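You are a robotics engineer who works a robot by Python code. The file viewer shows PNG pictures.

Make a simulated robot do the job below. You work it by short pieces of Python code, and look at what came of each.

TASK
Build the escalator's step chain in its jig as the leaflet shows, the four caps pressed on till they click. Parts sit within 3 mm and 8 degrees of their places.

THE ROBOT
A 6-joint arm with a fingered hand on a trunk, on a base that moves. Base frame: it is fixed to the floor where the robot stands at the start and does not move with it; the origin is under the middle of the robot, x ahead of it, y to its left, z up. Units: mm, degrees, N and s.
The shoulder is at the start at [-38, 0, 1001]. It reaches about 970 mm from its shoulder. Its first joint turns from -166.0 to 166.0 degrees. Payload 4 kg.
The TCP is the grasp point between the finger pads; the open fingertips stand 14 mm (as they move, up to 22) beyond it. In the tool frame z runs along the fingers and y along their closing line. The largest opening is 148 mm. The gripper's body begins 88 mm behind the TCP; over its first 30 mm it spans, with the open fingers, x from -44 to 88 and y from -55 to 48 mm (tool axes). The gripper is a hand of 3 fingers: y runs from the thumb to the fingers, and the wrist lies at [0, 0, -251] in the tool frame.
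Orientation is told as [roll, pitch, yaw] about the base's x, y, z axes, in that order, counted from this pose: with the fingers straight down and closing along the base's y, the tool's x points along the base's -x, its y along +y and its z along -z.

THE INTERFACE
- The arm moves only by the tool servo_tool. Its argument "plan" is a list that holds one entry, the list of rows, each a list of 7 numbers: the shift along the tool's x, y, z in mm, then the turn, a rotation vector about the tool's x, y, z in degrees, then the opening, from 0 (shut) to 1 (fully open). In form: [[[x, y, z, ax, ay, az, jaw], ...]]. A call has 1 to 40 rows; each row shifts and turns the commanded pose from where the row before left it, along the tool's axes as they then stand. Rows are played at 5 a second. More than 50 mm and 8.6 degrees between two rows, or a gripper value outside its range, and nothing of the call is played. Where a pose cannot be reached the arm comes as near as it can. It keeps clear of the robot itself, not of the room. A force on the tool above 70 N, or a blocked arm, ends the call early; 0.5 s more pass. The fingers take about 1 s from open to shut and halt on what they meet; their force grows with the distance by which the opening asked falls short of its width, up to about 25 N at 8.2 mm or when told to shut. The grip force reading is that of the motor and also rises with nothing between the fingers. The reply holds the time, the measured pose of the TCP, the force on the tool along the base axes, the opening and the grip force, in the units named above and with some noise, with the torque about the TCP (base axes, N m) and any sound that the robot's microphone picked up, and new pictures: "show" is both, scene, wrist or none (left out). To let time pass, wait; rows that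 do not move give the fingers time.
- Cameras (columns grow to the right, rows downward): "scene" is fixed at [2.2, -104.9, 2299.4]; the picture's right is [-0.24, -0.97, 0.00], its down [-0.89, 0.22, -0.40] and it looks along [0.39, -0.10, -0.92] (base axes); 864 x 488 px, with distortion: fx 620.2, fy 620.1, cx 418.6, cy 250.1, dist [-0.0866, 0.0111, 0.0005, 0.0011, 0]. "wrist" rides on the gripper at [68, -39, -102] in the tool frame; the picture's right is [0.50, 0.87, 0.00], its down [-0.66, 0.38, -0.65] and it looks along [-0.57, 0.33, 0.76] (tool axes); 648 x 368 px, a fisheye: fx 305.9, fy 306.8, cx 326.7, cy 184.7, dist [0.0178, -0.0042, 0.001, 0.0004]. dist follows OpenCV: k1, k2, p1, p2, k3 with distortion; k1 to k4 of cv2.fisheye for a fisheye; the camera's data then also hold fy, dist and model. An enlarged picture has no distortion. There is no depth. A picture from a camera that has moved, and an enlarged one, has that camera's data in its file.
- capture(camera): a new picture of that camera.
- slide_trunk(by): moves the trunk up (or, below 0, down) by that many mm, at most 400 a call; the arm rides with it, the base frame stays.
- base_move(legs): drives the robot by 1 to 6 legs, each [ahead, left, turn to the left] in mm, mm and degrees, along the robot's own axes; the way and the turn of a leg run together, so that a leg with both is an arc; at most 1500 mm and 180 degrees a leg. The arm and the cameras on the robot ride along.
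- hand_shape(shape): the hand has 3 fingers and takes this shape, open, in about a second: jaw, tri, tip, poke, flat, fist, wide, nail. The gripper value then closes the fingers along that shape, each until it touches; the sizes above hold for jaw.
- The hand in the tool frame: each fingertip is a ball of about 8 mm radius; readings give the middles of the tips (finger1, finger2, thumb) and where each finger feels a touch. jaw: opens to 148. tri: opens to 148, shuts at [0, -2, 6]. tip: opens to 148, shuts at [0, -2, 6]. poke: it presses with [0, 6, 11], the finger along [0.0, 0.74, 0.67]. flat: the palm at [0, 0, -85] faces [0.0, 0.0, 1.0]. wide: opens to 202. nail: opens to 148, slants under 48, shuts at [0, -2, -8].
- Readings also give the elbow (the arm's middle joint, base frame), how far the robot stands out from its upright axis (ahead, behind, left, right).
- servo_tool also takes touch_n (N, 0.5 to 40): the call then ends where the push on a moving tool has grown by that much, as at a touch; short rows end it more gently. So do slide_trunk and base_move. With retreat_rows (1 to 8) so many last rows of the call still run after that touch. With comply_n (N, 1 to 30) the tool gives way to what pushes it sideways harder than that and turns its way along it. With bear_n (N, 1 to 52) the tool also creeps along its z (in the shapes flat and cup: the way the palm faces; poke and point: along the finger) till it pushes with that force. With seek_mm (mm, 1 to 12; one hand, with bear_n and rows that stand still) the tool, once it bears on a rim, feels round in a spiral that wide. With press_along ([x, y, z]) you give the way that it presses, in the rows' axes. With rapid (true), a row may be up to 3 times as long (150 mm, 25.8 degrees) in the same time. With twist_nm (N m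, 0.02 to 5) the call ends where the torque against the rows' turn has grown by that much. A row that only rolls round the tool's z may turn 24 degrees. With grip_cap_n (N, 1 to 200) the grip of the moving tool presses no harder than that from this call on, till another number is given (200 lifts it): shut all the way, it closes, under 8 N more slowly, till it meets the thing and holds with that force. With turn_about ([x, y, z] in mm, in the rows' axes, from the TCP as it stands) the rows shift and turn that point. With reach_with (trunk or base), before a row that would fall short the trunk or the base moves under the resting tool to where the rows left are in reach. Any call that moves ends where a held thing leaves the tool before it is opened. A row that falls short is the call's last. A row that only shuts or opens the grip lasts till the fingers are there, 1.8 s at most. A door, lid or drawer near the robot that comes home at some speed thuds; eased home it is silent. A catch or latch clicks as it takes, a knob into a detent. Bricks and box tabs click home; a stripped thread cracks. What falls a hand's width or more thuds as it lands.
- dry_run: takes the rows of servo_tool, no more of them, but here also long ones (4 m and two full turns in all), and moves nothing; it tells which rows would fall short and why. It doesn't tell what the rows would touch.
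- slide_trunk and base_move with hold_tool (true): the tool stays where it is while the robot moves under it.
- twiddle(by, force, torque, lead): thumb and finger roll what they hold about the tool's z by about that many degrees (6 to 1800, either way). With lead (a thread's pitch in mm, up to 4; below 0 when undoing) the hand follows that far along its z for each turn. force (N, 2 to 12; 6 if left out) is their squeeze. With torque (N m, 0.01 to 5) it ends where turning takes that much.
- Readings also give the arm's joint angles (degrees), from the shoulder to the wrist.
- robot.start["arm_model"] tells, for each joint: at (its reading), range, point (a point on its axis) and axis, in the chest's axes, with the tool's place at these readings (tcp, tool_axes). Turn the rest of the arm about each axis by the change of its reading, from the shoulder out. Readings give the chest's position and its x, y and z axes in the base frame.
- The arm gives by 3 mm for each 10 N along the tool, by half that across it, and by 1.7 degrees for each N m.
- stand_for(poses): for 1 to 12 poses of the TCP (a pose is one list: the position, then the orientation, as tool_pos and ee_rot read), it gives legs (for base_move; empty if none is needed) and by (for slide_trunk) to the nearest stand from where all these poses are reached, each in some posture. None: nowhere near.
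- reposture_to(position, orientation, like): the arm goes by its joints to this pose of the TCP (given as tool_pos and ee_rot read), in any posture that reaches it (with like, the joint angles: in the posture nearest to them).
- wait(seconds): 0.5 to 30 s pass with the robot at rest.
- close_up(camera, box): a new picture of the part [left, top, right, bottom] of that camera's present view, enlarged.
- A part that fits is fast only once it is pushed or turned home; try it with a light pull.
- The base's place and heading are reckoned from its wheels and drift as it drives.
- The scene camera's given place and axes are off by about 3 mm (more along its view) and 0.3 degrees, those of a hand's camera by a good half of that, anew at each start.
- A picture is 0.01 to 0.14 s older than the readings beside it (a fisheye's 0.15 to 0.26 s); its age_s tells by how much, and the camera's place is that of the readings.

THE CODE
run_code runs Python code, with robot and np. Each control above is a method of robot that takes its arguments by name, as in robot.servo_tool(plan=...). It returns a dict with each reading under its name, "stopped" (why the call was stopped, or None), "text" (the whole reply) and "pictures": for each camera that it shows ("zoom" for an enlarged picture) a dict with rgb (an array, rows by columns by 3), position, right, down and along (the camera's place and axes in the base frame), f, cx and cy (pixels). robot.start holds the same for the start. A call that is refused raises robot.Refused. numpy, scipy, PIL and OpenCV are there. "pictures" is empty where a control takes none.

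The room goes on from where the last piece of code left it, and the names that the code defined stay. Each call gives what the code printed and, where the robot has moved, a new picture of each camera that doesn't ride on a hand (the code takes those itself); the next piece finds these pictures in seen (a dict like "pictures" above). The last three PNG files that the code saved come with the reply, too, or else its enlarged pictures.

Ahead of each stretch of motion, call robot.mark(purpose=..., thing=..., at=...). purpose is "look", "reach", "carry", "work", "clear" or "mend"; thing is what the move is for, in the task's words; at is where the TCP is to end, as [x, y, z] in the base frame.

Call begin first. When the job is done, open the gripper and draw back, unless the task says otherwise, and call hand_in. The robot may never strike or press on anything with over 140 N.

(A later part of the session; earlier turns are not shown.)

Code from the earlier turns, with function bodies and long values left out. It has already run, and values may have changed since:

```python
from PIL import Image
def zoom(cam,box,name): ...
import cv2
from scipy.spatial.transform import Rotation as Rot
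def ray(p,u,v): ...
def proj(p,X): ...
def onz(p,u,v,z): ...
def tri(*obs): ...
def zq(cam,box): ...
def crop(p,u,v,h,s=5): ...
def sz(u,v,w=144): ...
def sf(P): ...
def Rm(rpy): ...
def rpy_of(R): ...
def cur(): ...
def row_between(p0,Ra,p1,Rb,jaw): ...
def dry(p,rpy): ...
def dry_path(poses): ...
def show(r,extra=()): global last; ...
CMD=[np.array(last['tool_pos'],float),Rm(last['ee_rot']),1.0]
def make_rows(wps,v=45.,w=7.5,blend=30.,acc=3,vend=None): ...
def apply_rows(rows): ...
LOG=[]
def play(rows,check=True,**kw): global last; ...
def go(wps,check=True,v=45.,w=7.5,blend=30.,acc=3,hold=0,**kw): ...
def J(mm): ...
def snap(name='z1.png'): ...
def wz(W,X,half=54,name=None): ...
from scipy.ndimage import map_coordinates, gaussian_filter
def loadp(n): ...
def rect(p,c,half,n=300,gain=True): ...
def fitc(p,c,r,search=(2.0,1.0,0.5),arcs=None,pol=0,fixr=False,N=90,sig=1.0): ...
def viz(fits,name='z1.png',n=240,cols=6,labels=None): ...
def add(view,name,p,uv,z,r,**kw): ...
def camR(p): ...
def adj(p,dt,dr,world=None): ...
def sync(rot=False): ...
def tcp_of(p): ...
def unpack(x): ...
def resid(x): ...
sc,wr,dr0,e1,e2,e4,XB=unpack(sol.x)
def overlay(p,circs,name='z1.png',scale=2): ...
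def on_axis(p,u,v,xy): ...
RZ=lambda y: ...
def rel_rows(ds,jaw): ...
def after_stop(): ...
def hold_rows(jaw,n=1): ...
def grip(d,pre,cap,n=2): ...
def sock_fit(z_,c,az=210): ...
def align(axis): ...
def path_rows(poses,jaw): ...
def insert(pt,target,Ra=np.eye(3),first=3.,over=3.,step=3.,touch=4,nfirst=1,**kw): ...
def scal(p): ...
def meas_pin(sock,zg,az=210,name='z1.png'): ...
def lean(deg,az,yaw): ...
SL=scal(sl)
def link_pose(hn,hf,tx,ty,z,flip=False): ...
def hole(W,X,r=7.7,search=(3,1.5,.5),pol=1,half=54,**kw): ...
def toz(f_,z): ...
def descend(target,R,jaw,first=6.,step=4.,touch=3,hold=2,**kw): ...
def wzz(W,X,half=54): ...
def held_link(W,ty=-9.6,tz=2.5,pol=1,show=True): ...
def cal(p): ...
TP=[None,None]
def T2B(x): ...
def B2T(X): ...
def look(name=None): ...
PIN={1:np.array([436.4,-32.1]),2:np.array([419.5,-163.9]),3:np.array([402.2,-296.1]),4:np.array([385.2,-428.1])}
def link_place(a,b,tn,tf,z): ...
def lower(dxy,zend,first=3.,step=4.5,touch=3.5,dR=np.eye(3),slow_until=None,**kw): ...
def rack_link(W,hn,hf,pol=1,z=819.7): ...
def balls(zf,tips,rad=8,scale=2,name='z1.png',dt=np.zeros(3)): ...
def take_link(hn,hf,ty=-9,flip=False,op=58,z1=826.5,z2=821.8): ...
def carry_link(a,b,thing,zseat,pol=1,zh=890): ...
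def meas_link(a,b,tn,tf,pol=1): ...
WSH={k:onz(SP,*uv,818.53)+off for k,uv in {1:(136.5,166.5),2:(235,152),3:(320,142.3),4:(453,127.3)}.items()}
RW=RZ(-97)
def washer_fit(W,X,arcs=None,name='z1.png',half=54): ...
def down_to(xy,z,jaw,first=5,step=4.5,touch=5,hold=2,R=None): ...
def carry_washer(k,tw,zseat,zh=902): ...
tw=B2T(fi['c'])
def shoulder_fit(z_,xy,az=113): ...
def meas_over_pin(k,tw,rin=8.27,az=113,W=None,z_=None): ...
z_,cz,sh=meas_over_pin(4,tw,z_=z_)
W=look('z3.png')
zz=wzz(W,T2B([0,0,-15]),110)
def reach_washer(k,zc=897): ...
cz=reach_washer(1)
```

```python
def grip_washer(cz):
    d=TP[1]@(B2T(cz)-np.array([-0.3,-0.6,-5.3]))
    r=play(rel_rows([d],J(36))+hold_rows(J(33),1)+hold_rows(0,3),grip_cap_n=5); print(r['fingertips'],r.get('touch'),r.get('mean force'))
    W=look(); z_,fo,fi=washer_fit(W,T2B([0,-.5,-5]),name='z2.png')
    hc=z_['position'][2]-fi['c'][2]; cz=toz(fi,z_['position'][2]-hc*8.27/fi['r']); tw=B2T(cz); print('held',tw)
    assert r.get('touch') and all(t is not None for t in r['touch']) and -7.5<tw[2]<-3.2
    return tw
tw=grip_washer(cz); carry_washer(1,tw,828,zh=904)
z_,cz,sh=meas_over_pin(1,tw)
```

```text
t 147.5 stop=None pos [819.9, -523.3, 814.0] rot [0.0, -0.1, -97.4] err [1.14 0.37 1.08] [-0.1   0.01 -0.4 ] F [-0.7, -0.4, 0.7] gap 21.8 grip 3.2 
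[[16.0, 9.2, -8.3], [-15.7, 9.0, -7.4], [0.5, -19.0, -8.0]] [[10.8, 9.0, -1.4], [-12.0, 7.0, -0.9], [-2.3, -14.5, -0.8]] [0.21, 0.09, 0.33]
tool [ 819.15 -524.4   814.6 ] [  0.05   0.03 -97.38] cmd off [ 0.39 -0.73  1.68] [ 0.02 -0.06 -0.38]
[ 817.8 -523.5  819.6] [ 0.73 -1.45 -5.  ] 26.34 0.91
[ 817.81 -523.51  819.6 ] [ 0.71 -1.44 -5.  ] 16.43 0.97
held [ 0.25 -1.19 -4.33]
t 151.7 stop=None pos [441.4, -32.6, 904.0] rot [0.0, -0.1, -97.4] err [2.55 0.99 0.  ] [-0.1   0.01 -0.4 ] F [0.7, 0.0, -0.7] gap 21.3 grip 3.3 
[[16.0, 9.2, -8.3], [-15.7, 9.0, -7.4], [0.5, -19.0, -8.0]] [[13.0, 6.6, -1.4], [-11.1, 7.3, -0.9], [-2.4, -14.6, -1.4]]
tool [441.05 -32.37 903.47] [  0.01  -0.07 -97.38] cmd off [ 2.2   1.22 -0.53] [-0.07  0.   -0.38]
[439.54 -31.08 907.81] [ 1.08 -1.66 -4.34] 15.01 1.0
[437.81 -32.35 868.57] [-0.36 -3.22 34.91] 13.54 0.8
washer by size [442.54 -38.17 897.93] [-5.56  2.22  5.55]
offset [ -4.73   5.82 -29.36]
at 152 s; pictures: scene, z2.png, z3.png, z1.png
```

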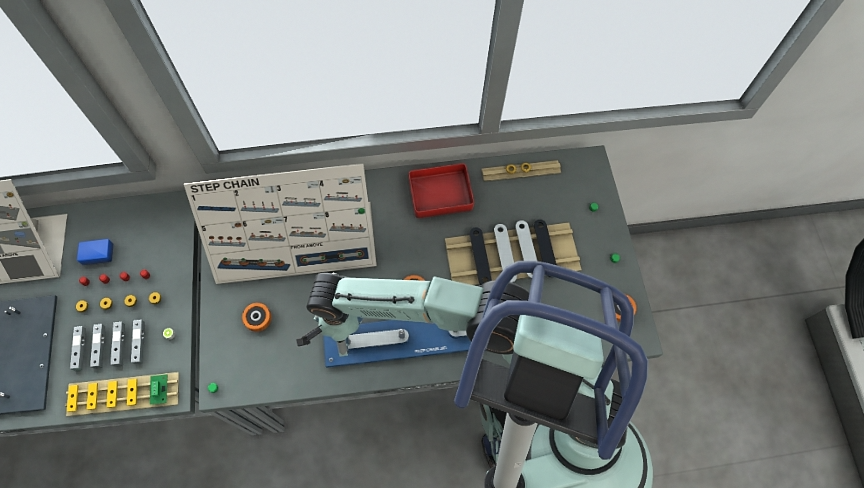

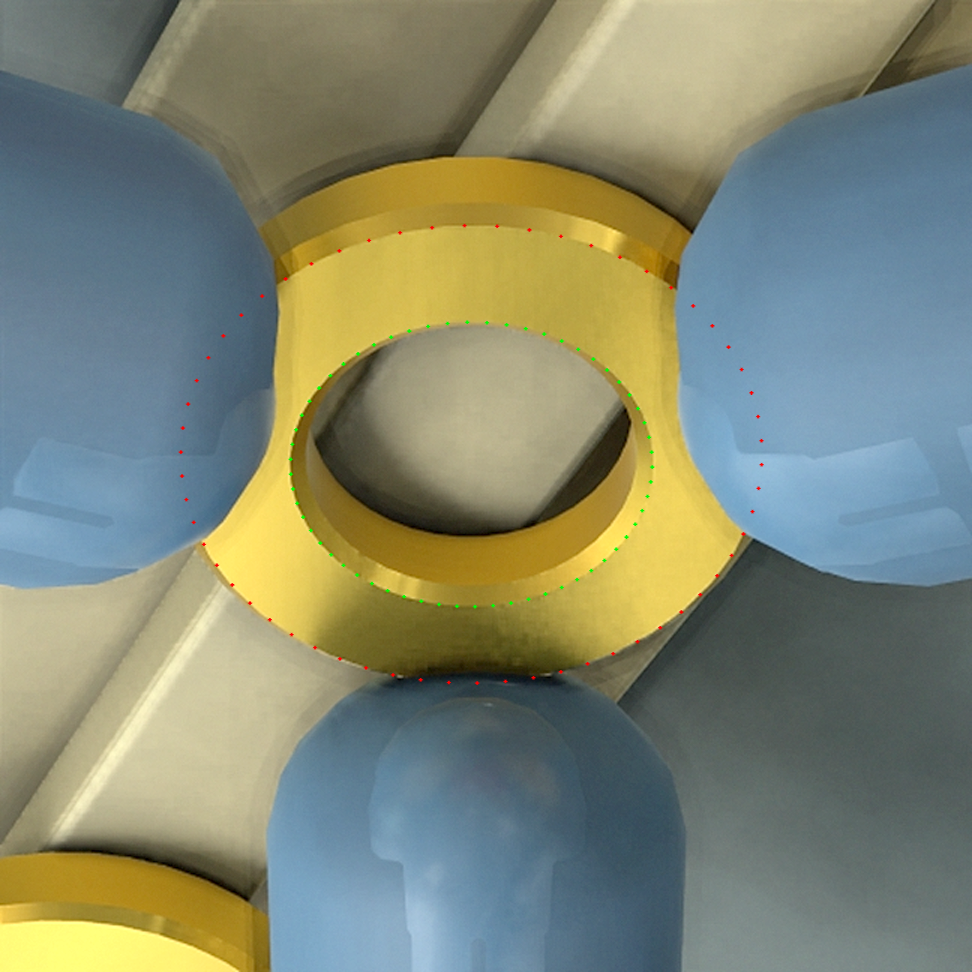

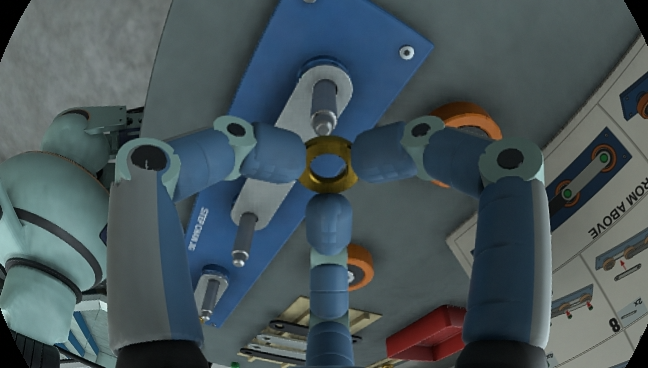

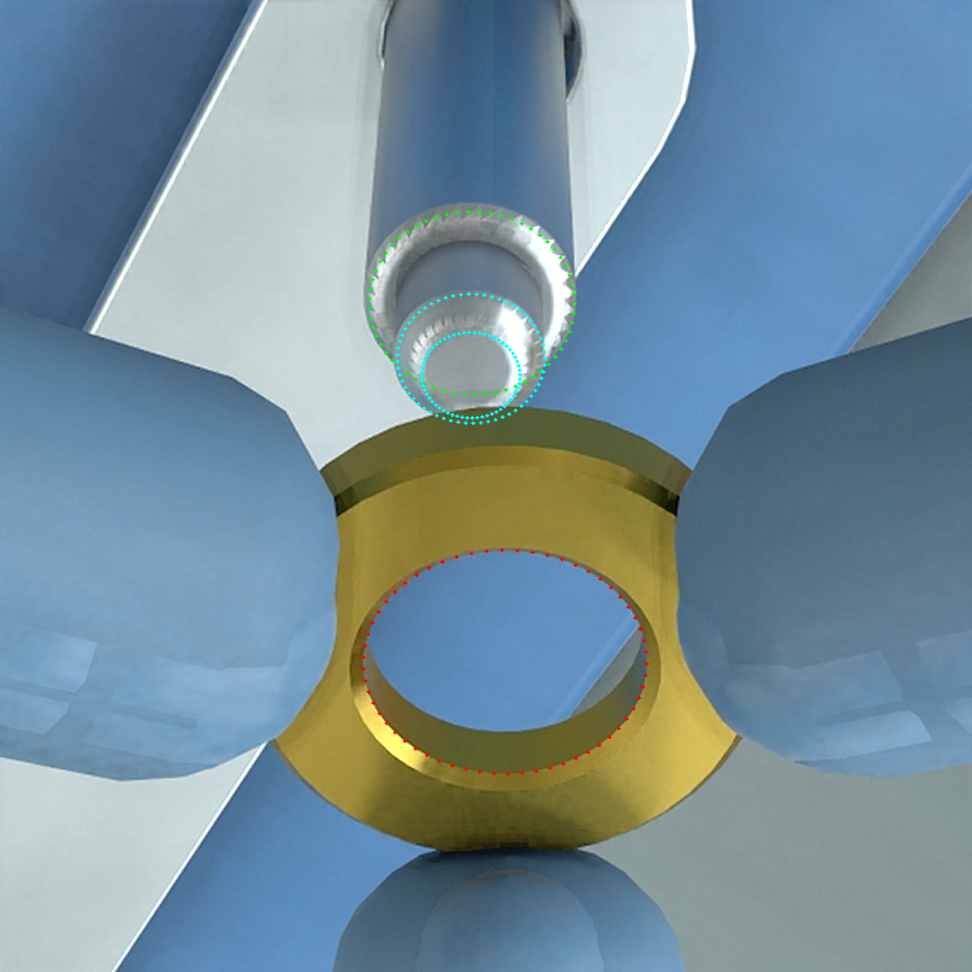

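```python
d=sh['c']-T2B([0.4,-1.3,-4.3]); print(d)
r=lower(d[:2],826,first=5,step=5,touch=2.5)
W=look(); zz=wzz(W,T2B([0,0,-15]),110); Image.fromarray(zz['rgb']).save('z1.png')
```

```text
[ -2.    -0.56 -39.2 ]
t 155.5 stop=stopped in row 16: the force on the tool changed by as much as was asked; the commanded pose now lies on the row's line, as far along as the tool got pos [438.6, -33.3, 830.9] rot [0.0, -0.1, -97.4] err [-0.44 -0.38  4.9 ] [-0.1   0.01 -0.4 ] F [0.4, -0.3, 1.5] gap 21.9 grip 3.9 
[[16.0, 9.2, -8.3], [-15.7, 9.0, -7.4], [0.5, -19.0, -8.0]] [[12.1, 7.0, -1.2], [-11.0, 6.7, -0.9], [-1.0, -14.6, -1.1]]
tool [437.78 -33.21 829.55] [ -0.02   0.03 -97.42] cmd off [-1.26 -0.29 -1.35] [ 0.03  0.01 -0.42]
at 156 s; pictures: scene, z1.png
```

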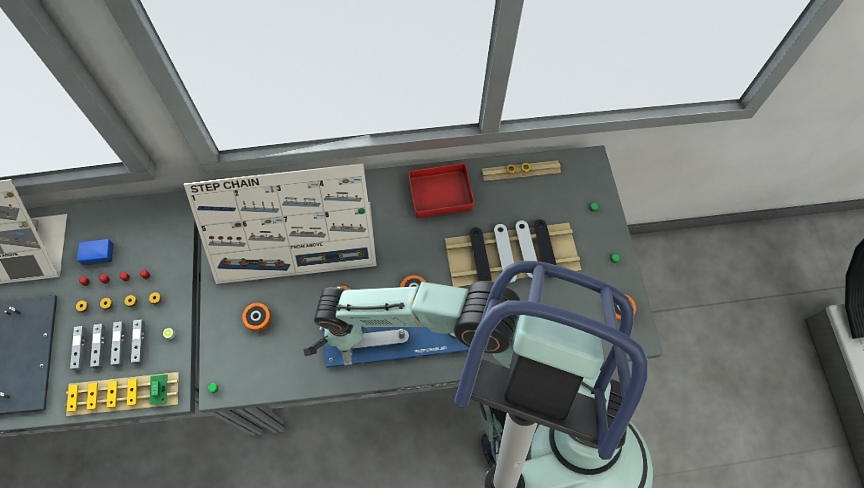

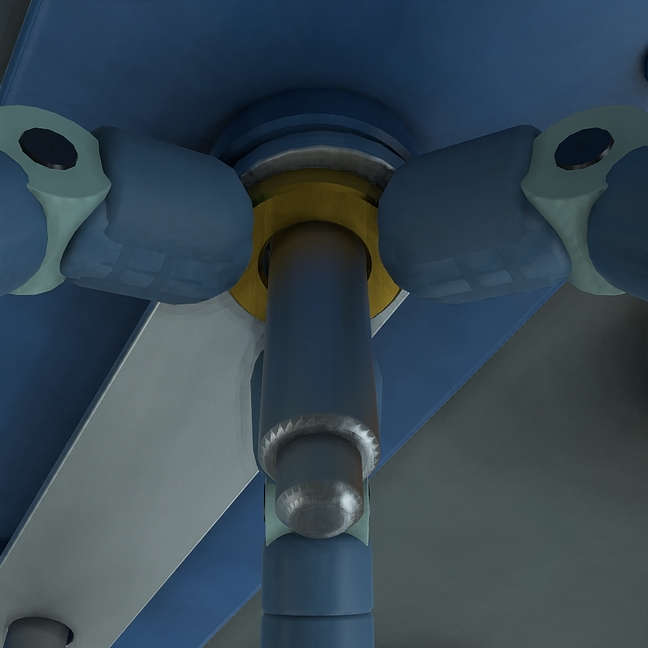

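```python
off=XB['L3n']-onz(SL,403,366,820.6)
for k,uv in {'L2n':(274.5,387),'L2f':(225,150),'L5n':(613,338),'L5f':(552.5,103.5)}.items(): XB[k]=onz(SL,*uv,820.6)+off; print(k,XB[k])
robot.mark(purpose='clear',thing='washer',at=[438,-33,897])
r=play(hold_rows(J(40),1))
def reach_link(k,thing,zc=897,pol=1,ty=-8.3):
    pL,RL,psi=link_pose(XB[k+'n'],XB[k+'f'],0,ty,829); print(pL,psi)
    robot.mark(purpose='reach',thing=thing,at=[*pL[:2],814])
    r=go([([*CMD[0][:2],zc],CMD[1],CMD[2]),([*pL[:2],zc-10],RL,J(55)),(pL,RL,J(55))],hold=2,blend=22,w=8)
    print(r['fingertips'])
    W=look('z3.png'); return rack_link(W,XB[k+'n'],XB[k+'f'],pol=pol)
fn,ff=reach_link('L2','black link',pol=0)
```

```text
L2n [ 511.88 -405.06  820.6 ]
L2f [ 644.28 -417.68  820.6 ]
L5n [ 495.47 -578.38  820.6 ]
L5f [ 628.23 -590.91  820.6 ]
t 156.7 stop=None pos [438.5, -33.3, 830.7] rot [0.0, -0.1, -97.4] err [ 0.72 -0.09  1.15] [-0.1   0.01 -0.4 ] F [0.0, 0.2, 0.2] gap 38.9 grip 0.1 
[ 578.87 -403.11  829.  ] -5.4467530850342385
t 160.6 stop=None pos [579.0, -402.7, 831.0] rot [0.0, -0.2, -5.8] err [0.13 0.41 2.  ] [-0.02 -0.2  -0.35] F [0.5, -0.1, -0.2] gap 54.2 grip 0.1 
[[30.7, 17.0, -5.0], [-30.9, 17.4, -4.9], [-0.9, -34.2, -3.8]]
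tool [ 579.73 -403.49  830.34] [-0.11 -0.01 -5.67] cmd off [ 0.86 -0.38  1.34] [-0.11 -0.   -0.22]
hole [ 515.66 -406.63  819.7 ] [63.45 -9.43 10.65] 15.37 0.89
hole [ 644.07 -419.22  819.7 ] [-65.58  -9.28  10.67] 16.95 0.72
pitch 129.02957325155742
at 161 s; pictures: scene, z3.png, z2.png
```

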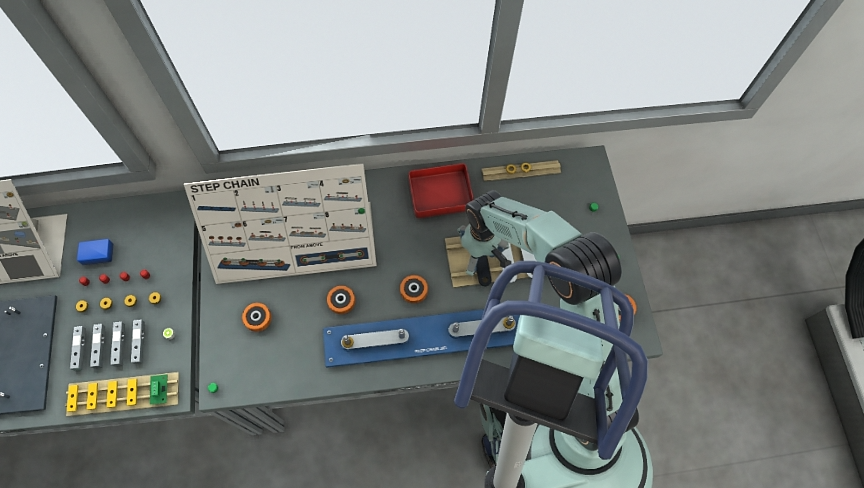

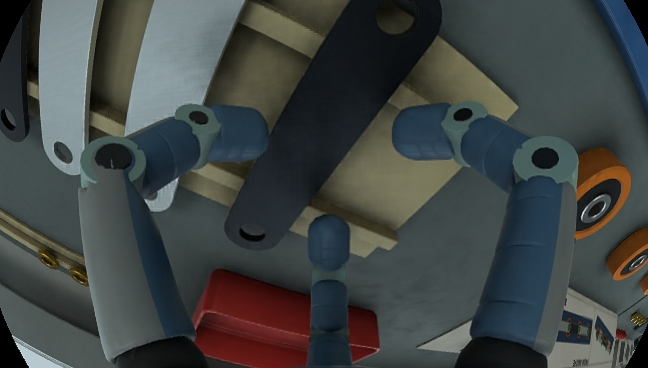

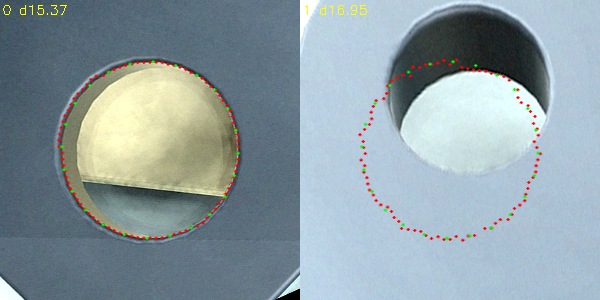

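```python
def findc(p,c,r,rng=6,step=0.5,arcs=None,sig=1.2,**kw):
    im=gaussian_filter(p['rgb'].astype(float),(sig,sig,0)); 
    n=int(2*(rng+r+2)/0.15); half=rng+r+2
    R_=rect(dict(p,rgb=im.astype(np.float32)),c,half,n,gain=False); s=n/(2*half)
    R_=np.log(R_.clip(1)+10)
    gy=np.gradient(R_,axis=0); gx=np.gradient(R_,axis=1)
    th=np.radians(np.arange(0,360,4))
    if arcs is not None:
        m=np.zeros(len(th),bool)
        for a0,a1 in arcs: m|=((np.degrees(th)-a0)%360)<=((a1-a0)%360 or 360)
        th=th[m]
    best=(-1,None); g=np.arange(-rng,rng+.01,step*0.5)
    DX,DY=np.meshgrid(g,g,indexing='ij'); rows=(n-1)/2-(DX[...,None]+r*np.cos(th))*s; cols=(n-1)/2-(DY[...,None]+r*np.sin(th))*s
    ri=np.round(rows).astype(int); ci=np.round(cols).astype(int)
    G=np.abs(gy[ri,ci]*np.cos(th)[:,None]+gx[ri,ci]*np.sin(th)[:,None]).sum(-1); S_=np.sqrt(G).mean(-1)
    i,j=np.unravel_index(np.argmax(S_),S_.shape)
    return fitc(p,np.array(c)+[DX[i,j],DY[i,j],0],r,search=(.5,.3),arcs=arcs,**kw)
def rack_link(W,hn,hf,pol=0,z=819.7):
    out=[]
    for X in (hn,hf):
        X=np.r_[X[:2],z]; z_=wzz(W,X,70 if B2T(X)[0]>0 else 54); f_=findc(z_,X,7.8,rng=7); out.append(f_); print('hole',f_['c'],B2T(f_['c']),round(2*f_['r'],2),round(f_['inl'],2))
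    pit=np.linalg.norm(out[0]['c']-out[1]['c']); hc=z_['position'][2]-z; zt=z_['position'][2]-hc*133.1/pit
    print('pitch',round(pit,2),'top z',round(zt,2),'tool',round(TP[0][2]-zt,2)); viz(out,'z2.png',n=300); return toz(out[0],zt),toz(out[1],zt)
W=look(); hn,hf=rack_link(W,[515.7,-406.6],[648,-419.5]); print(B2T(hn),B2T(hf))
```

```text
tool [ 579.73 -403.49  830.34] [-0.11 -0.01 -5.67] cmd off [0. 0. 0.] [-0.11 -0.   -0.22]
hole [ 515.66 -406.6   819.7 ] [63.45 -9.4  10.65] 15.38 0.93
hole [ 649.62 -421.04  819.7 ] [-71.29 -10.54  10.68] 15.63 0.96
pitch 134.74 top z 821.07 tool 9.28
[63.48 -9.78  9.28] [-69.63 -10.9    9.31]
at 161 s; pictures: z2.png
```

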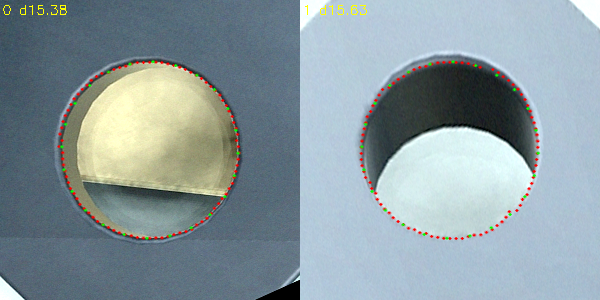

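```python
def take_link_nail(hn,hf,ty=-8.3,tz=-5.5):
    z=hn[2]+tz; pL,RL,psi=link_pose(hn,hf,0,ty,z)
    dR=Rot.from_rotvec([0,0,Rot.from_matrix(RL@TP[1].T).as_rotvec()[2]]).as_matrix(); Rn=dR@CMD[1]
    drop=CMD[0][2]-z
    rows=path_rows([(pL+[0,0,drop-2],Rn),(pL+[0,0,(drop+2)/2],Rn),(pL+[0,0,4.2],Rn)],J(55))+[[0,0,2.1,0,0,0,J(51)],[0,0,2.1,0,0,0,J(46)]]+hold_rows(J(42),1)+hold_rows(J(42),2)
    r=play(rows,touch_n=8,grip_cap_n=3); print(r['fingertips'],r.get('touch'),r.get('mean force'))
    if r['stopped']: after_stop()
    W=look('z3.png'); hn,hf=rack_link(W,hn,hf,z=hn[2]); print(B2T(hn),B2T(hf)); return hn,hf
hn,hf=take_link_nail(hn,hf)
```

```text
t 162.6 stop=None pos [581.5, -406.7, 814.8] rot [0.0, -0.2, -5.9] err [-1.16 -0.85 -0.77] [-0.02 -0.2   0.03] F [-0.9, 2.1, -0.3] gap 51.2 grip 2.9 
[[27.2, 15.7, -6.2], [-26.0, 16.4, -6.0], [0.3, -31.2, -6.6]] [[27.3, 9.0, -3.1], [-26.2, 9.3, -3.0], [-0.3, -25.4, -3.0]] [0.01, 0.83, 0.27]
tool [ 582.17 -405.19  815.51] [-0.07 -0.05 -5.79] cmd off [-0.49  0.66 -0.05] [-0.07 -0.04  0.14]
hole [ 515.24 -406.47  821.07] [66.45 -8.04 -5.6 ] 15.23 0.99
hole [ 647.4  -420.7   821.07] [-66.47  -8.85  -5.48] 15.65 0.99
pitch 132.93 top z 820.94 tool -5.43
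[66.45 -8.   -5.48] [-66.63  -8.82  -5.35]
at 163 s; pictures: scene, z3.png, z2.png
```

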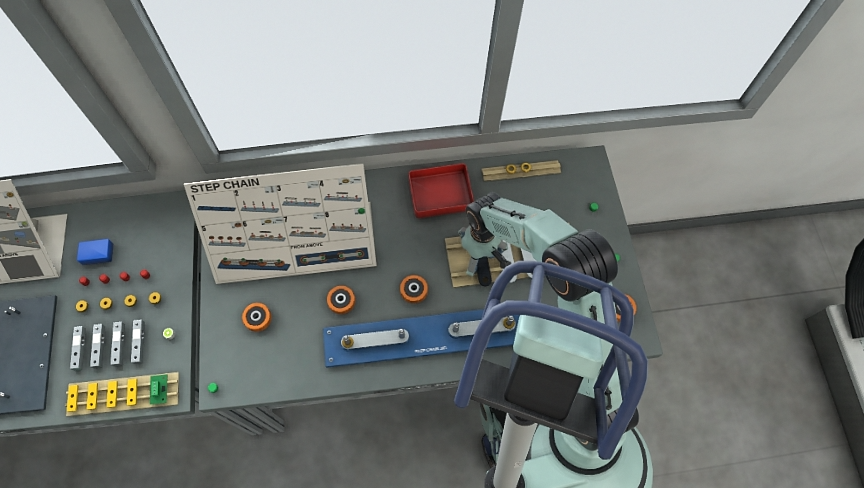

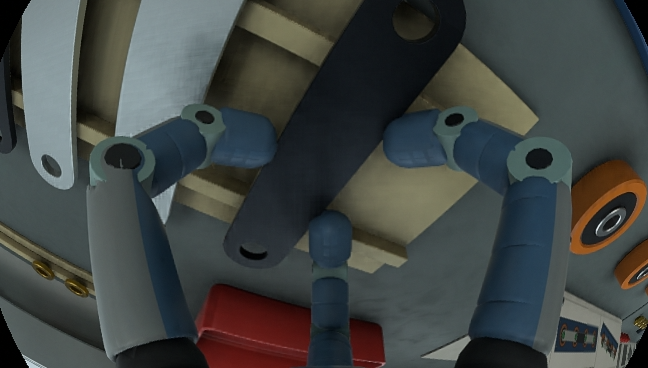

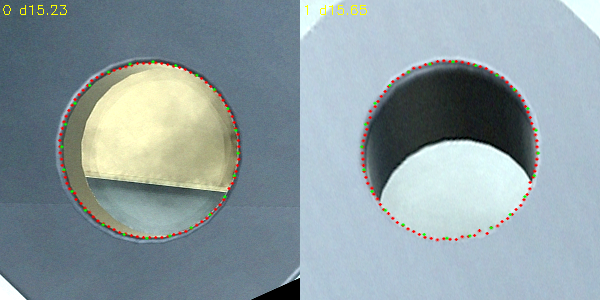

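```python
def squeeze_link(hn,hf,cap=7):
    r=play(hold_rows(0,4),grip_cap_n=cap); print(r['fingertips'],r.get('touch'),r.get('mean force'))
    W=look('z3.png'); hn,hf=rack_link(W,hn,hf,z=hn[2]); tn,tf=B2T(hn),B2T(hf); print(tn,tf); return tn,tf
tn,tf=squeeze_link(hn,hf)
```

```text
t 163.7 stop=None pos [581.6, -406.8, 814.8] rot [-0.1, -0.2, -5.9] err [-0.57 -1.61 -0.71] [-0.12 -0.19  0.03] F [-0.7, -0.8, 0.9] gap 45.2 grip 6.9 
[[22.8, 15.3, -9.0], [-24.0, 14.9, -9.5], [-0.1, -30.3, -7.8]] [[21.2, 8.7, -0.5], [-21.3, 8.9, -0.7], [-0.4, -24.8, -2.0]] [-0.03, 0.7, 0.43]
tool [ 582.18 -405.27  815.5 ] [-0.11 -0.06 -5.81] cmd off [ 0.01 -0.08 -0.01] [-0.11 -0.05  0.12]
hole [ 515.18 -406.9   820.94] [66.49 -8.41 -5.49] 15.29 1.0
hole [ 647.59 -420.81  820.94] [-66.65  -8.85  -5.36] 15.65 0.94
pitch 133.14 top z 820.97 tool -5.47
[66.5  -8.41 -5.52] [-66.63  -8.85  -5.38]
at 164 s; pictures: scene, z3.png, z2.png
```

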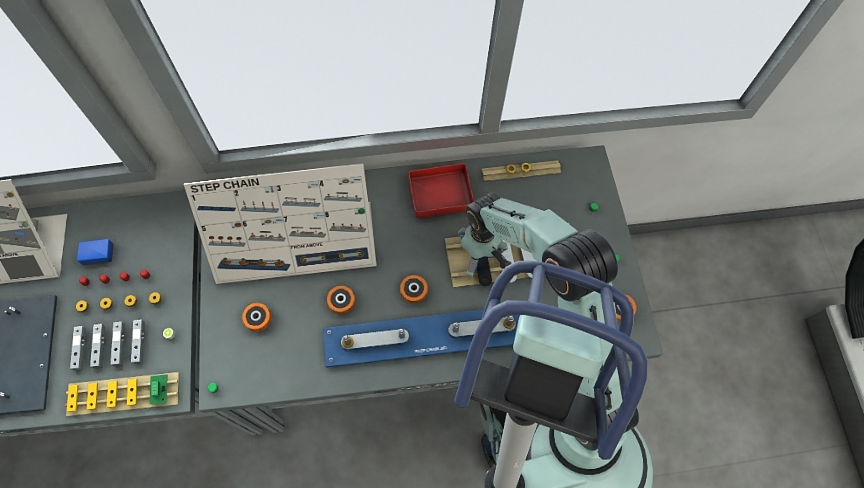

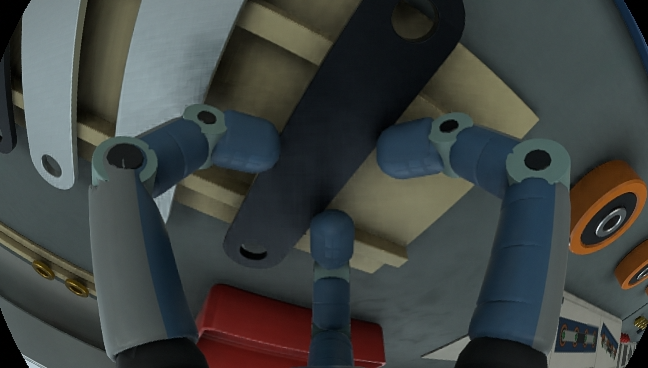

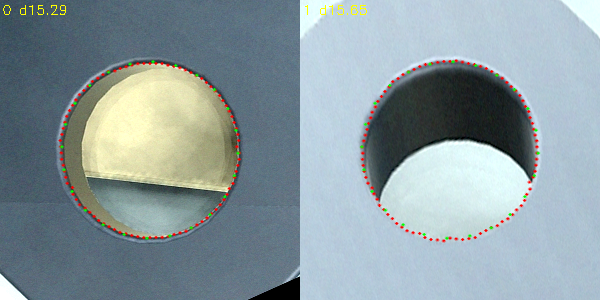

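```python
def carry_link(a,b,tn,tf,thing,zseat,zh=884):
    pH,RH,psi=link_place(a,b,tn,tf,zh); print(pH,psi)
    robot.mark(purpose='carry',thing=thing,at=[*pH[:2],zseat])
    r=go([([*CMD[0][:2],zh+8],CMD[1],0),([*pH[:2],zh+11],RH,0),(pH,RH,0)],hold=2,v=32,w=7,blend=24)
    print(r['fingertips'],r.get('touch'),r.get('mean force'))
    assert not r['stopped']
def meas_link(tn,tf):
    W=look('z3.png')
    zn=wzz(W,T2B(tn),70); zf=wzz(W,T2B(tf),54)
    fn=findc(zn,T2B(tn),7.75,rng=2); ff=findc(zf,T2B(tf),7.75,rng=3)
    for f_ in (fn,ff): print(f_['c'],B2T(f_['c']),round(2*f_['r'],2),round(f_['inl'],2))
    print('pitch',np.linalg.norm(fn['c']-ff['c']))
    im1=rect(zn,[*fn['c'][:2],877.4],12,480).copy()
    for k in range(-10,11,2):
        cv2.line(im1,(240+k*20,236),(240+k*20,244),(255,255,0),1); cv2.line(im1,(236,240+k*20),(244,240+k*20),(255,255,0),1)
    viz([fn,ff],'z2.png',n=240,cols=1); im=np.array(Image.open('z2.png')); Image.fromarray(np.hstack([im1,im])).save('z2.png')
    return W,zn,zf,fn,ff
carry_link(2,3,tn,tf,'black link',828)
W,zn,zf,fn,ff=meas_link(tn,tf)
zs=scal(zoom('scene',[375,295,485,360],'z1.png'))
```

```text
[ 420.57 -231.77  884.  ] -97.26109118118191
t 167.1 stop=stopped in row 16: the held thing left the tool; the commanded pose is now the measured one pos [451.2, -266.5, 893.4] rot [0.2, 0.0, -79.4] err [ 30.63 -34.73   9.4 ] [ 0.01 -0.2  17.86] F [-0.4, 0.6, -0.4] gap 25.8 grip 0.0 
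[[18.6, 10.1, -7.6], [-16.6, 10.4, -7.7], [0.2, -20.6, -8.3]] None None
Traceback (most recent call last):
  File "code104", line 19, in <module>
    carry_link(2,3,tn,tf,'black link',828)
    ~~~~~~~~~~^^^^^^^^^^^^^^^^^^^^^^^^^^^^
  File "code104", line 7, in carry_link
    assert not r['stopped']
           ^^^^^^^^^^^^^^^^
AssertionError
at 167 s; pictures: scene
```

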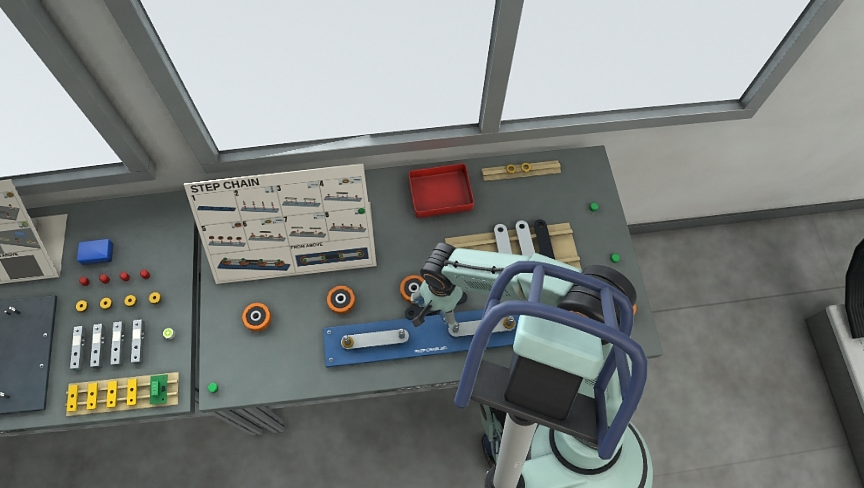

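```python
print(LOG[-1][1]['text'])
r=robot.wait(seconds=0.5); show(r,['fingertips','sound'])
W=look('z3.png'); CMD[1]=TP[1].copy()
z_=cal(zq('wrist',[150,0,500,300])); Image.fromarray(rect(z_,[470,-290,808],130,1040)).save('z1.png')
zs=scal(zoom('scene',[375,255,495,355],'z2.png'))
```

```text
time: 167.1
tool_pos: [451.2, -266.5, 893.4]
ee_rot: [0.2, 0.0, -79.4]
force: [-0.4, 0.6, -0.4]
wrist_torque: [-0.01, -0.01, 0.02]
finger_gap: 25.8
grasp_force: 0.0
shape: nail
fingertips: [[18.6, 10.1, -7.6], [-16.6, 10.4, -7.7], [0.2, -20.6, -8.3]]
joint angles: [-39.3, 7.2, 0.0, 116.2, -9.8, 48.1, 34.4]
elbow: [247.1, -463.0, 1346.8]
joints allow a turn about the tool's z of: [130.0, -200.0]
trunk travel left (down, up): [-150.0, 167.0]
robot x, y, heading: [144.6, -517.6, -0.3]
stands out: [362.0, 316.0, 358.0, 260.0]
chest position: [80.3, -514.6, 1006.5]
chest axes: [[0.9806, -0.005, -0.1962], [0.0052, 1.0, 0.0003], [0.1962, -0.0013, 0.9806]]
stopped in row 16: the held thing left the tool; the commanded pose is now the measured one
t 168.4 stopped None pos [450.7, -266.3, 894.4] rot [0.2, 0.0, -79.2] F [-0.2, -0.5, -0.2] gap 0.0 grip 6.9
fingertips [[6.9, 3.3, -6.6], [-5.3, 3.0, -7.5], [0.0, -7.8, -8.5]]
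sound None
tool [ 451.44 -266.12  893.88] [  0.1    0.08 -79.33] cmd off [ 30.87 -34.35   9.88] [ 0.09 -0.1  17.93]
at 168 s; pictures: scene, z3.png, z1.png, z2.png
```

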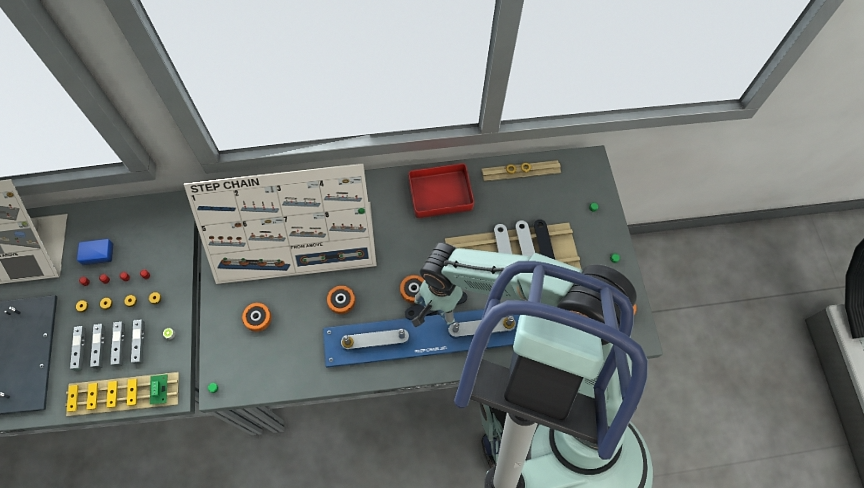

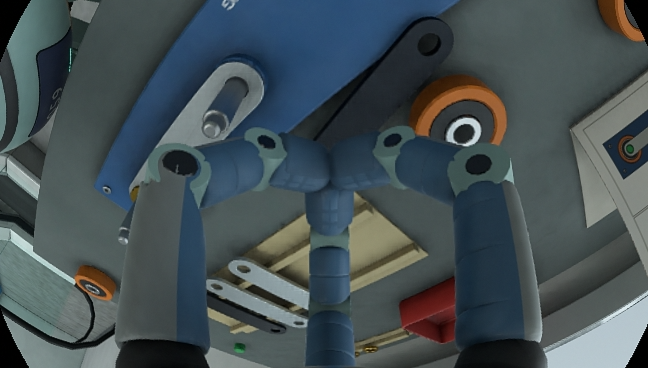

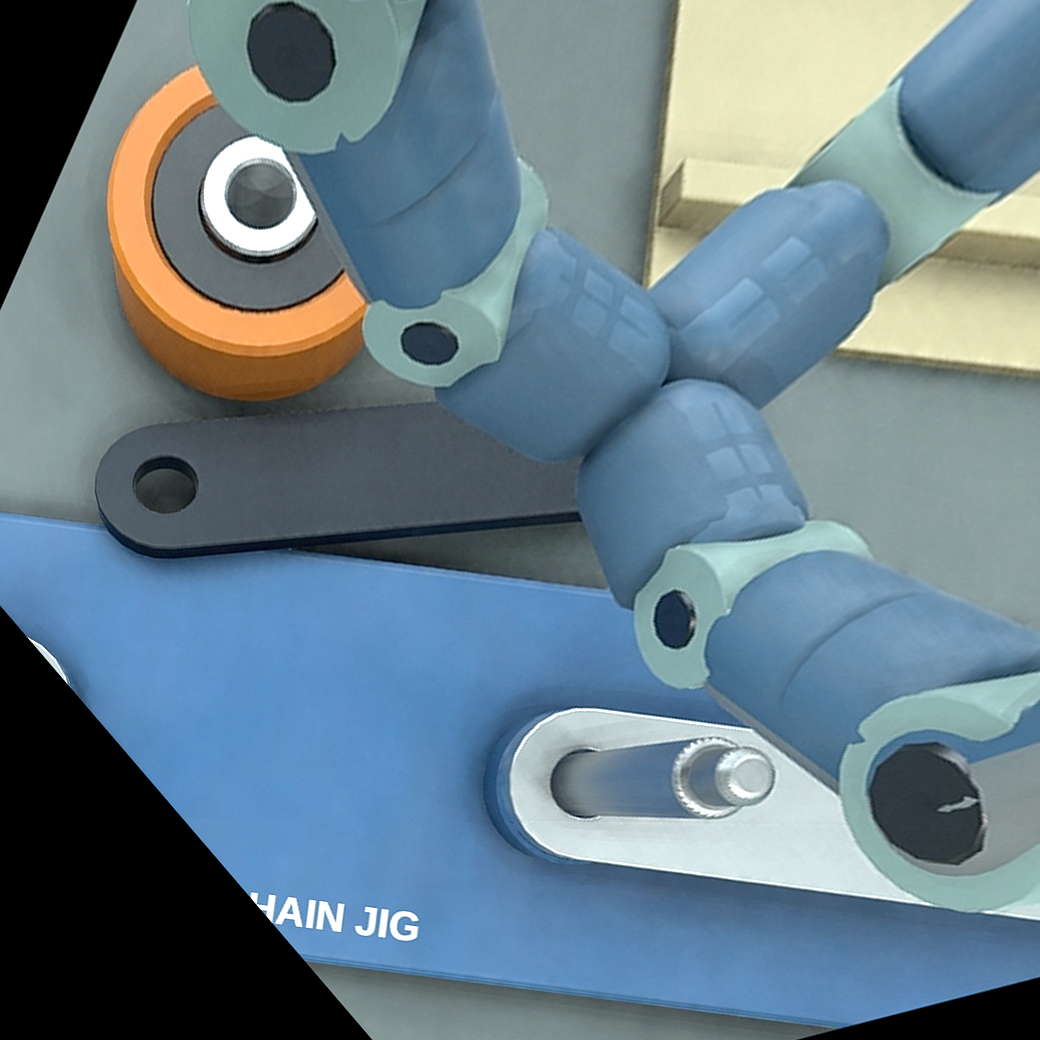

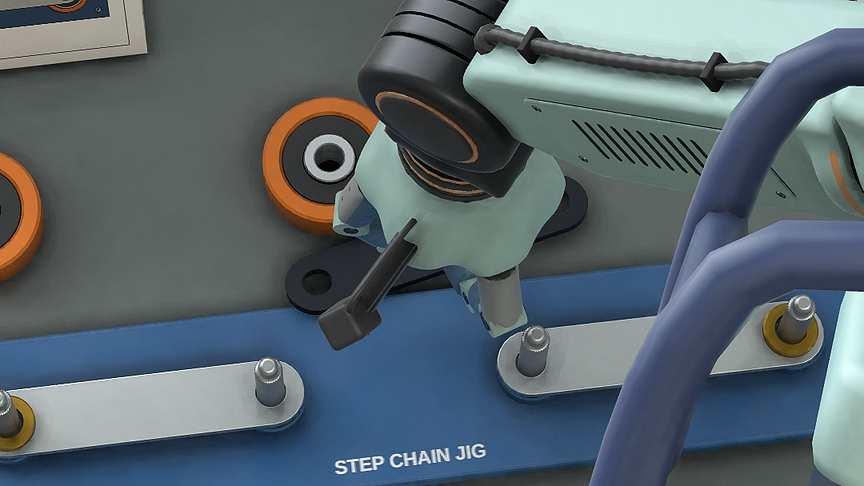

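```python
z1_=wzz(W,onz(W,429,43,812),60); 
f1=findc(z1_,onz(W,429,43,812),7.75,rng=4); f2=findc(zs,onz(zs,316,281,812),7.75,rng=3)
print(f1['c'],f1['r'],f2['c'],f2['r'],tri((z1_,*proj(z1_,f1['c'])),(zs,*proj(zs,f2['c']))))
zr=wzz(W,[538,-224,826.3],60); fr=findc(zs,onz(zs,329,157,826.3),12.9,rng=3); print('roller',fr['c'],XB['r3'])
fp=findc(zs,onz(zs,268,367,877.4),3.1,rng=2); print('pin2',fp['c'],PIN[2])
viz([f1,f2,fr,fp],'z2.png',n=300)
Image.fromarray(np.hstack([rect(zs,[480,-265,808],100,700),rect(z_,[480,-265,808],100,700)])).save('z1.png')
```

```text
[ 477.   -201.32  812.  ] 7.717990471277787 [ 475.07 -202.26  812.  ] 7.609001125983769 (array([ 470.72, -201.62,  826.23]), [0.3, 0.3])
roller [ 534.83 -223.94  826.3 ] [ 536.16 -225.16  826.27]
pin2 [ 417.92 -164.79  877.4 ] [ 420.6 -165. ]
at 168 s; pictures: z2.png, z1.png
```

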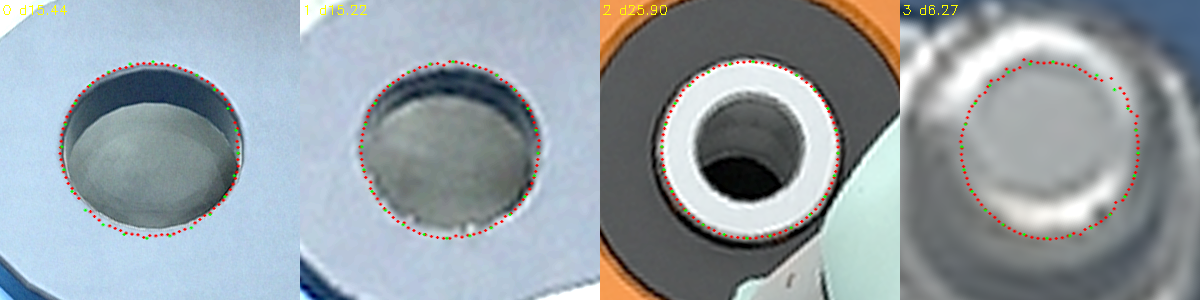

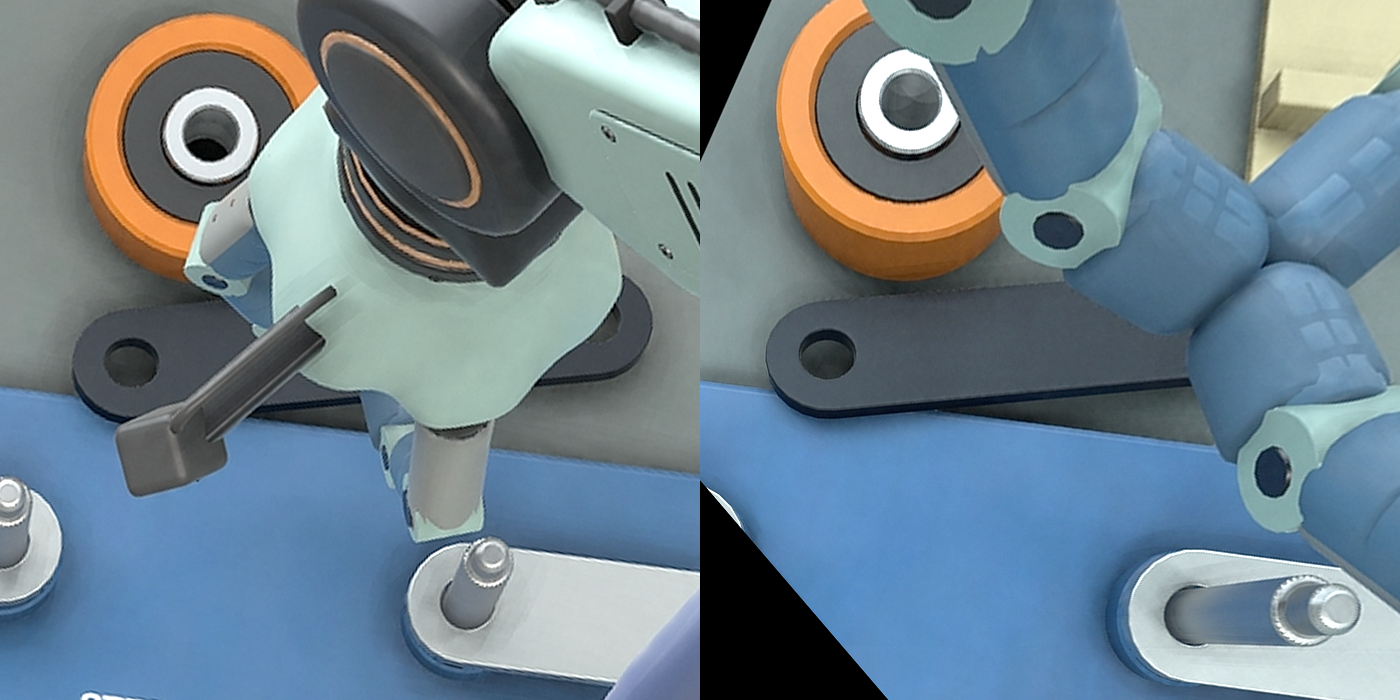

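```python
W=look('z3.png')
S=robot.capture(camera='scene')['pictures']['scene']
Image.fromarray(S['rgb']).save('z1.png')
print(XB)
```

```text
tool [ 451.44 -266.12  893.88] [  0.1    0.08 -79.33] cmd off [0. 0. 0.] [-0.  0. -0.]
{'L1f': array([ 649.86, -359.97,  820.6 ]), 'L1n': array([ 517.3 , -347.55,  820.57]), 'L3f': array([ 639.49, -483.64,  820.58]), 'L3n': array([ 506.91, -470.98,  820.6 ]), 'L4f': array([ 635.75, -541.96,  820.6 ]), 'L4n': array([ 503.01, -531.86,  820.58]), 'L6f': array([ 622.88, -648.67,  820.57]), 'L6n': array([ 490.28, -636.33,  820.56]), 'pA': array([ 771.63, -203.68,  865.32]), 'pB': array([ 678.95, -280.83,  865.35]), 'pC': array([ 691.71, -605.26,  865.39]), 'pD': array([ 746.18, -664.09,  865.37]), 'r2': array([553.3 , -39.19, 826.26]), 'r3': array([ 536.16, -225.16,  826.27]), 's1': array([436.32, -33.23, 822.41]), 's2': array([ 419.65, -165.47,  822.42]), 's3': array([ 402.85, -297.78,  822.4 ]), 's4': array([ 386.15, -430.  ,  822.39]), 'scFL': array([476.56,   6.77, 815.88]), 'scFR': array([ 415.3 , -479.15,  815.88]), 'scNL': array([407.13,  15.63, 815.88]), 'w1': array([ 817.91, -523.76,  818.53]), 'w2': array([ 814.02, -572.77,  818.53]), 'L2n': array([ 511.88, -405.06,  820.6 ]), 'L2f': array([ 644.28, -417.68,  820.6 ]), 'L5n': array([ 495.47, -578.38,  820.6 ]), 'L5f': array([ 628.23, -590.91,  820.6 ])}
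at 168 s; pictures: z3.png, z1.png
```

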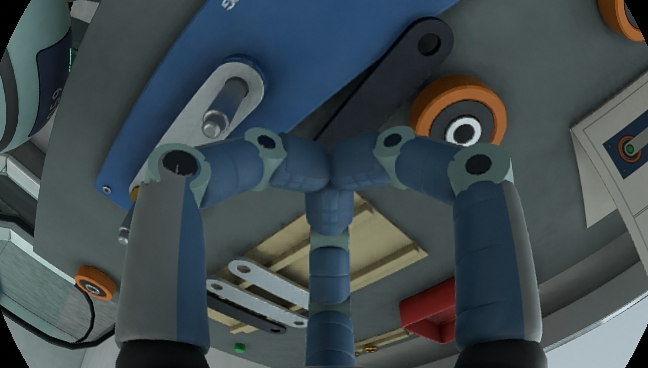

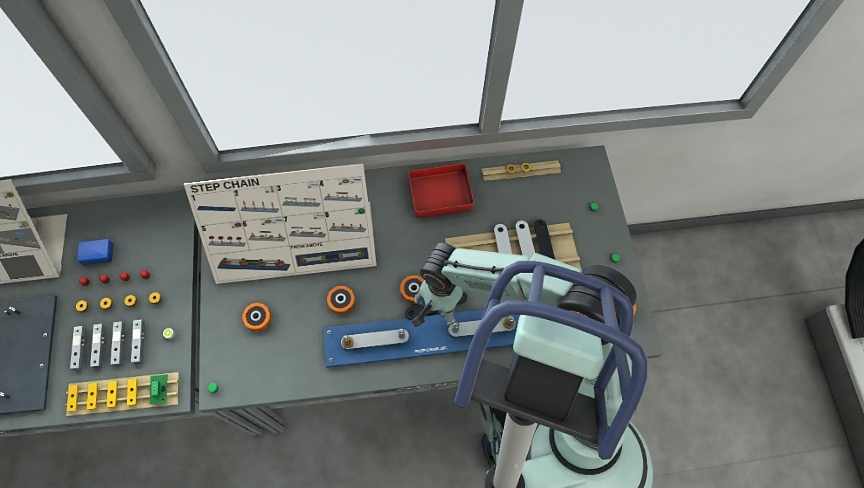

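```python
pL,RL,psi=link_pose(XB['L5n'],XB['L5f'],0,-8.3,830); print(pL,psi)
robot.mark(purpose='reach',thing='black link',at=[*pL[:2],807])
r=go([([*pL[:2],868],RL,J(55)),(pL,RL,J(55))],hold=2,blend=22,w=8)
print(r['fingertips'])
W=look('z3.png'); hn,hf=rack_link(W,XB['L5n'],XB['L5f'],pol=0)
print(B2T(hn),B2T(hf))
c=(hn+hf)/2
im=rect(W,[c[0],c[1],815.6],100,800)
Image.fromarray(im).save('z1.png')
```

```text
[ 562.63 -576.38  830.  ] -5.389647092415704
t 171.7 stop=None pos [561.0, -577.0, 833.6] rot [0.0, -0.3, -5.5] err [-1.62 -0.66  3.6 ] [-0.03 -0.3  -0.11] F [0.0, -0.8, -0.3] gap 54.6 grip 0.1 
[[30.7, 18.2, -4.0], [-31.4, 17.8, -3.9], [-0.6, -34.8, -4.1]]
tool [ 561.2  -578.59  833.54] [-0.01 -0.29 -5.45] cmd off [-1.42 -2.25  3.54] [-0.04 -0.28 -0.06]
hole [ 495.49 -580.01  819.7 ] [65.34 -7.65 13.51] 15.54 1.0
hole [ 629.63 -594.62  819.7 ] [-69.57  -9.46  14.19] 15.69 0.94
pitch 134.93 top z 821.26 tool 12.28
[65.35 -8.08 11.95] [-67.72  -9.86  12.62]
at 172 s; pictures: scene, z3.png, z2.png, z1.png
```

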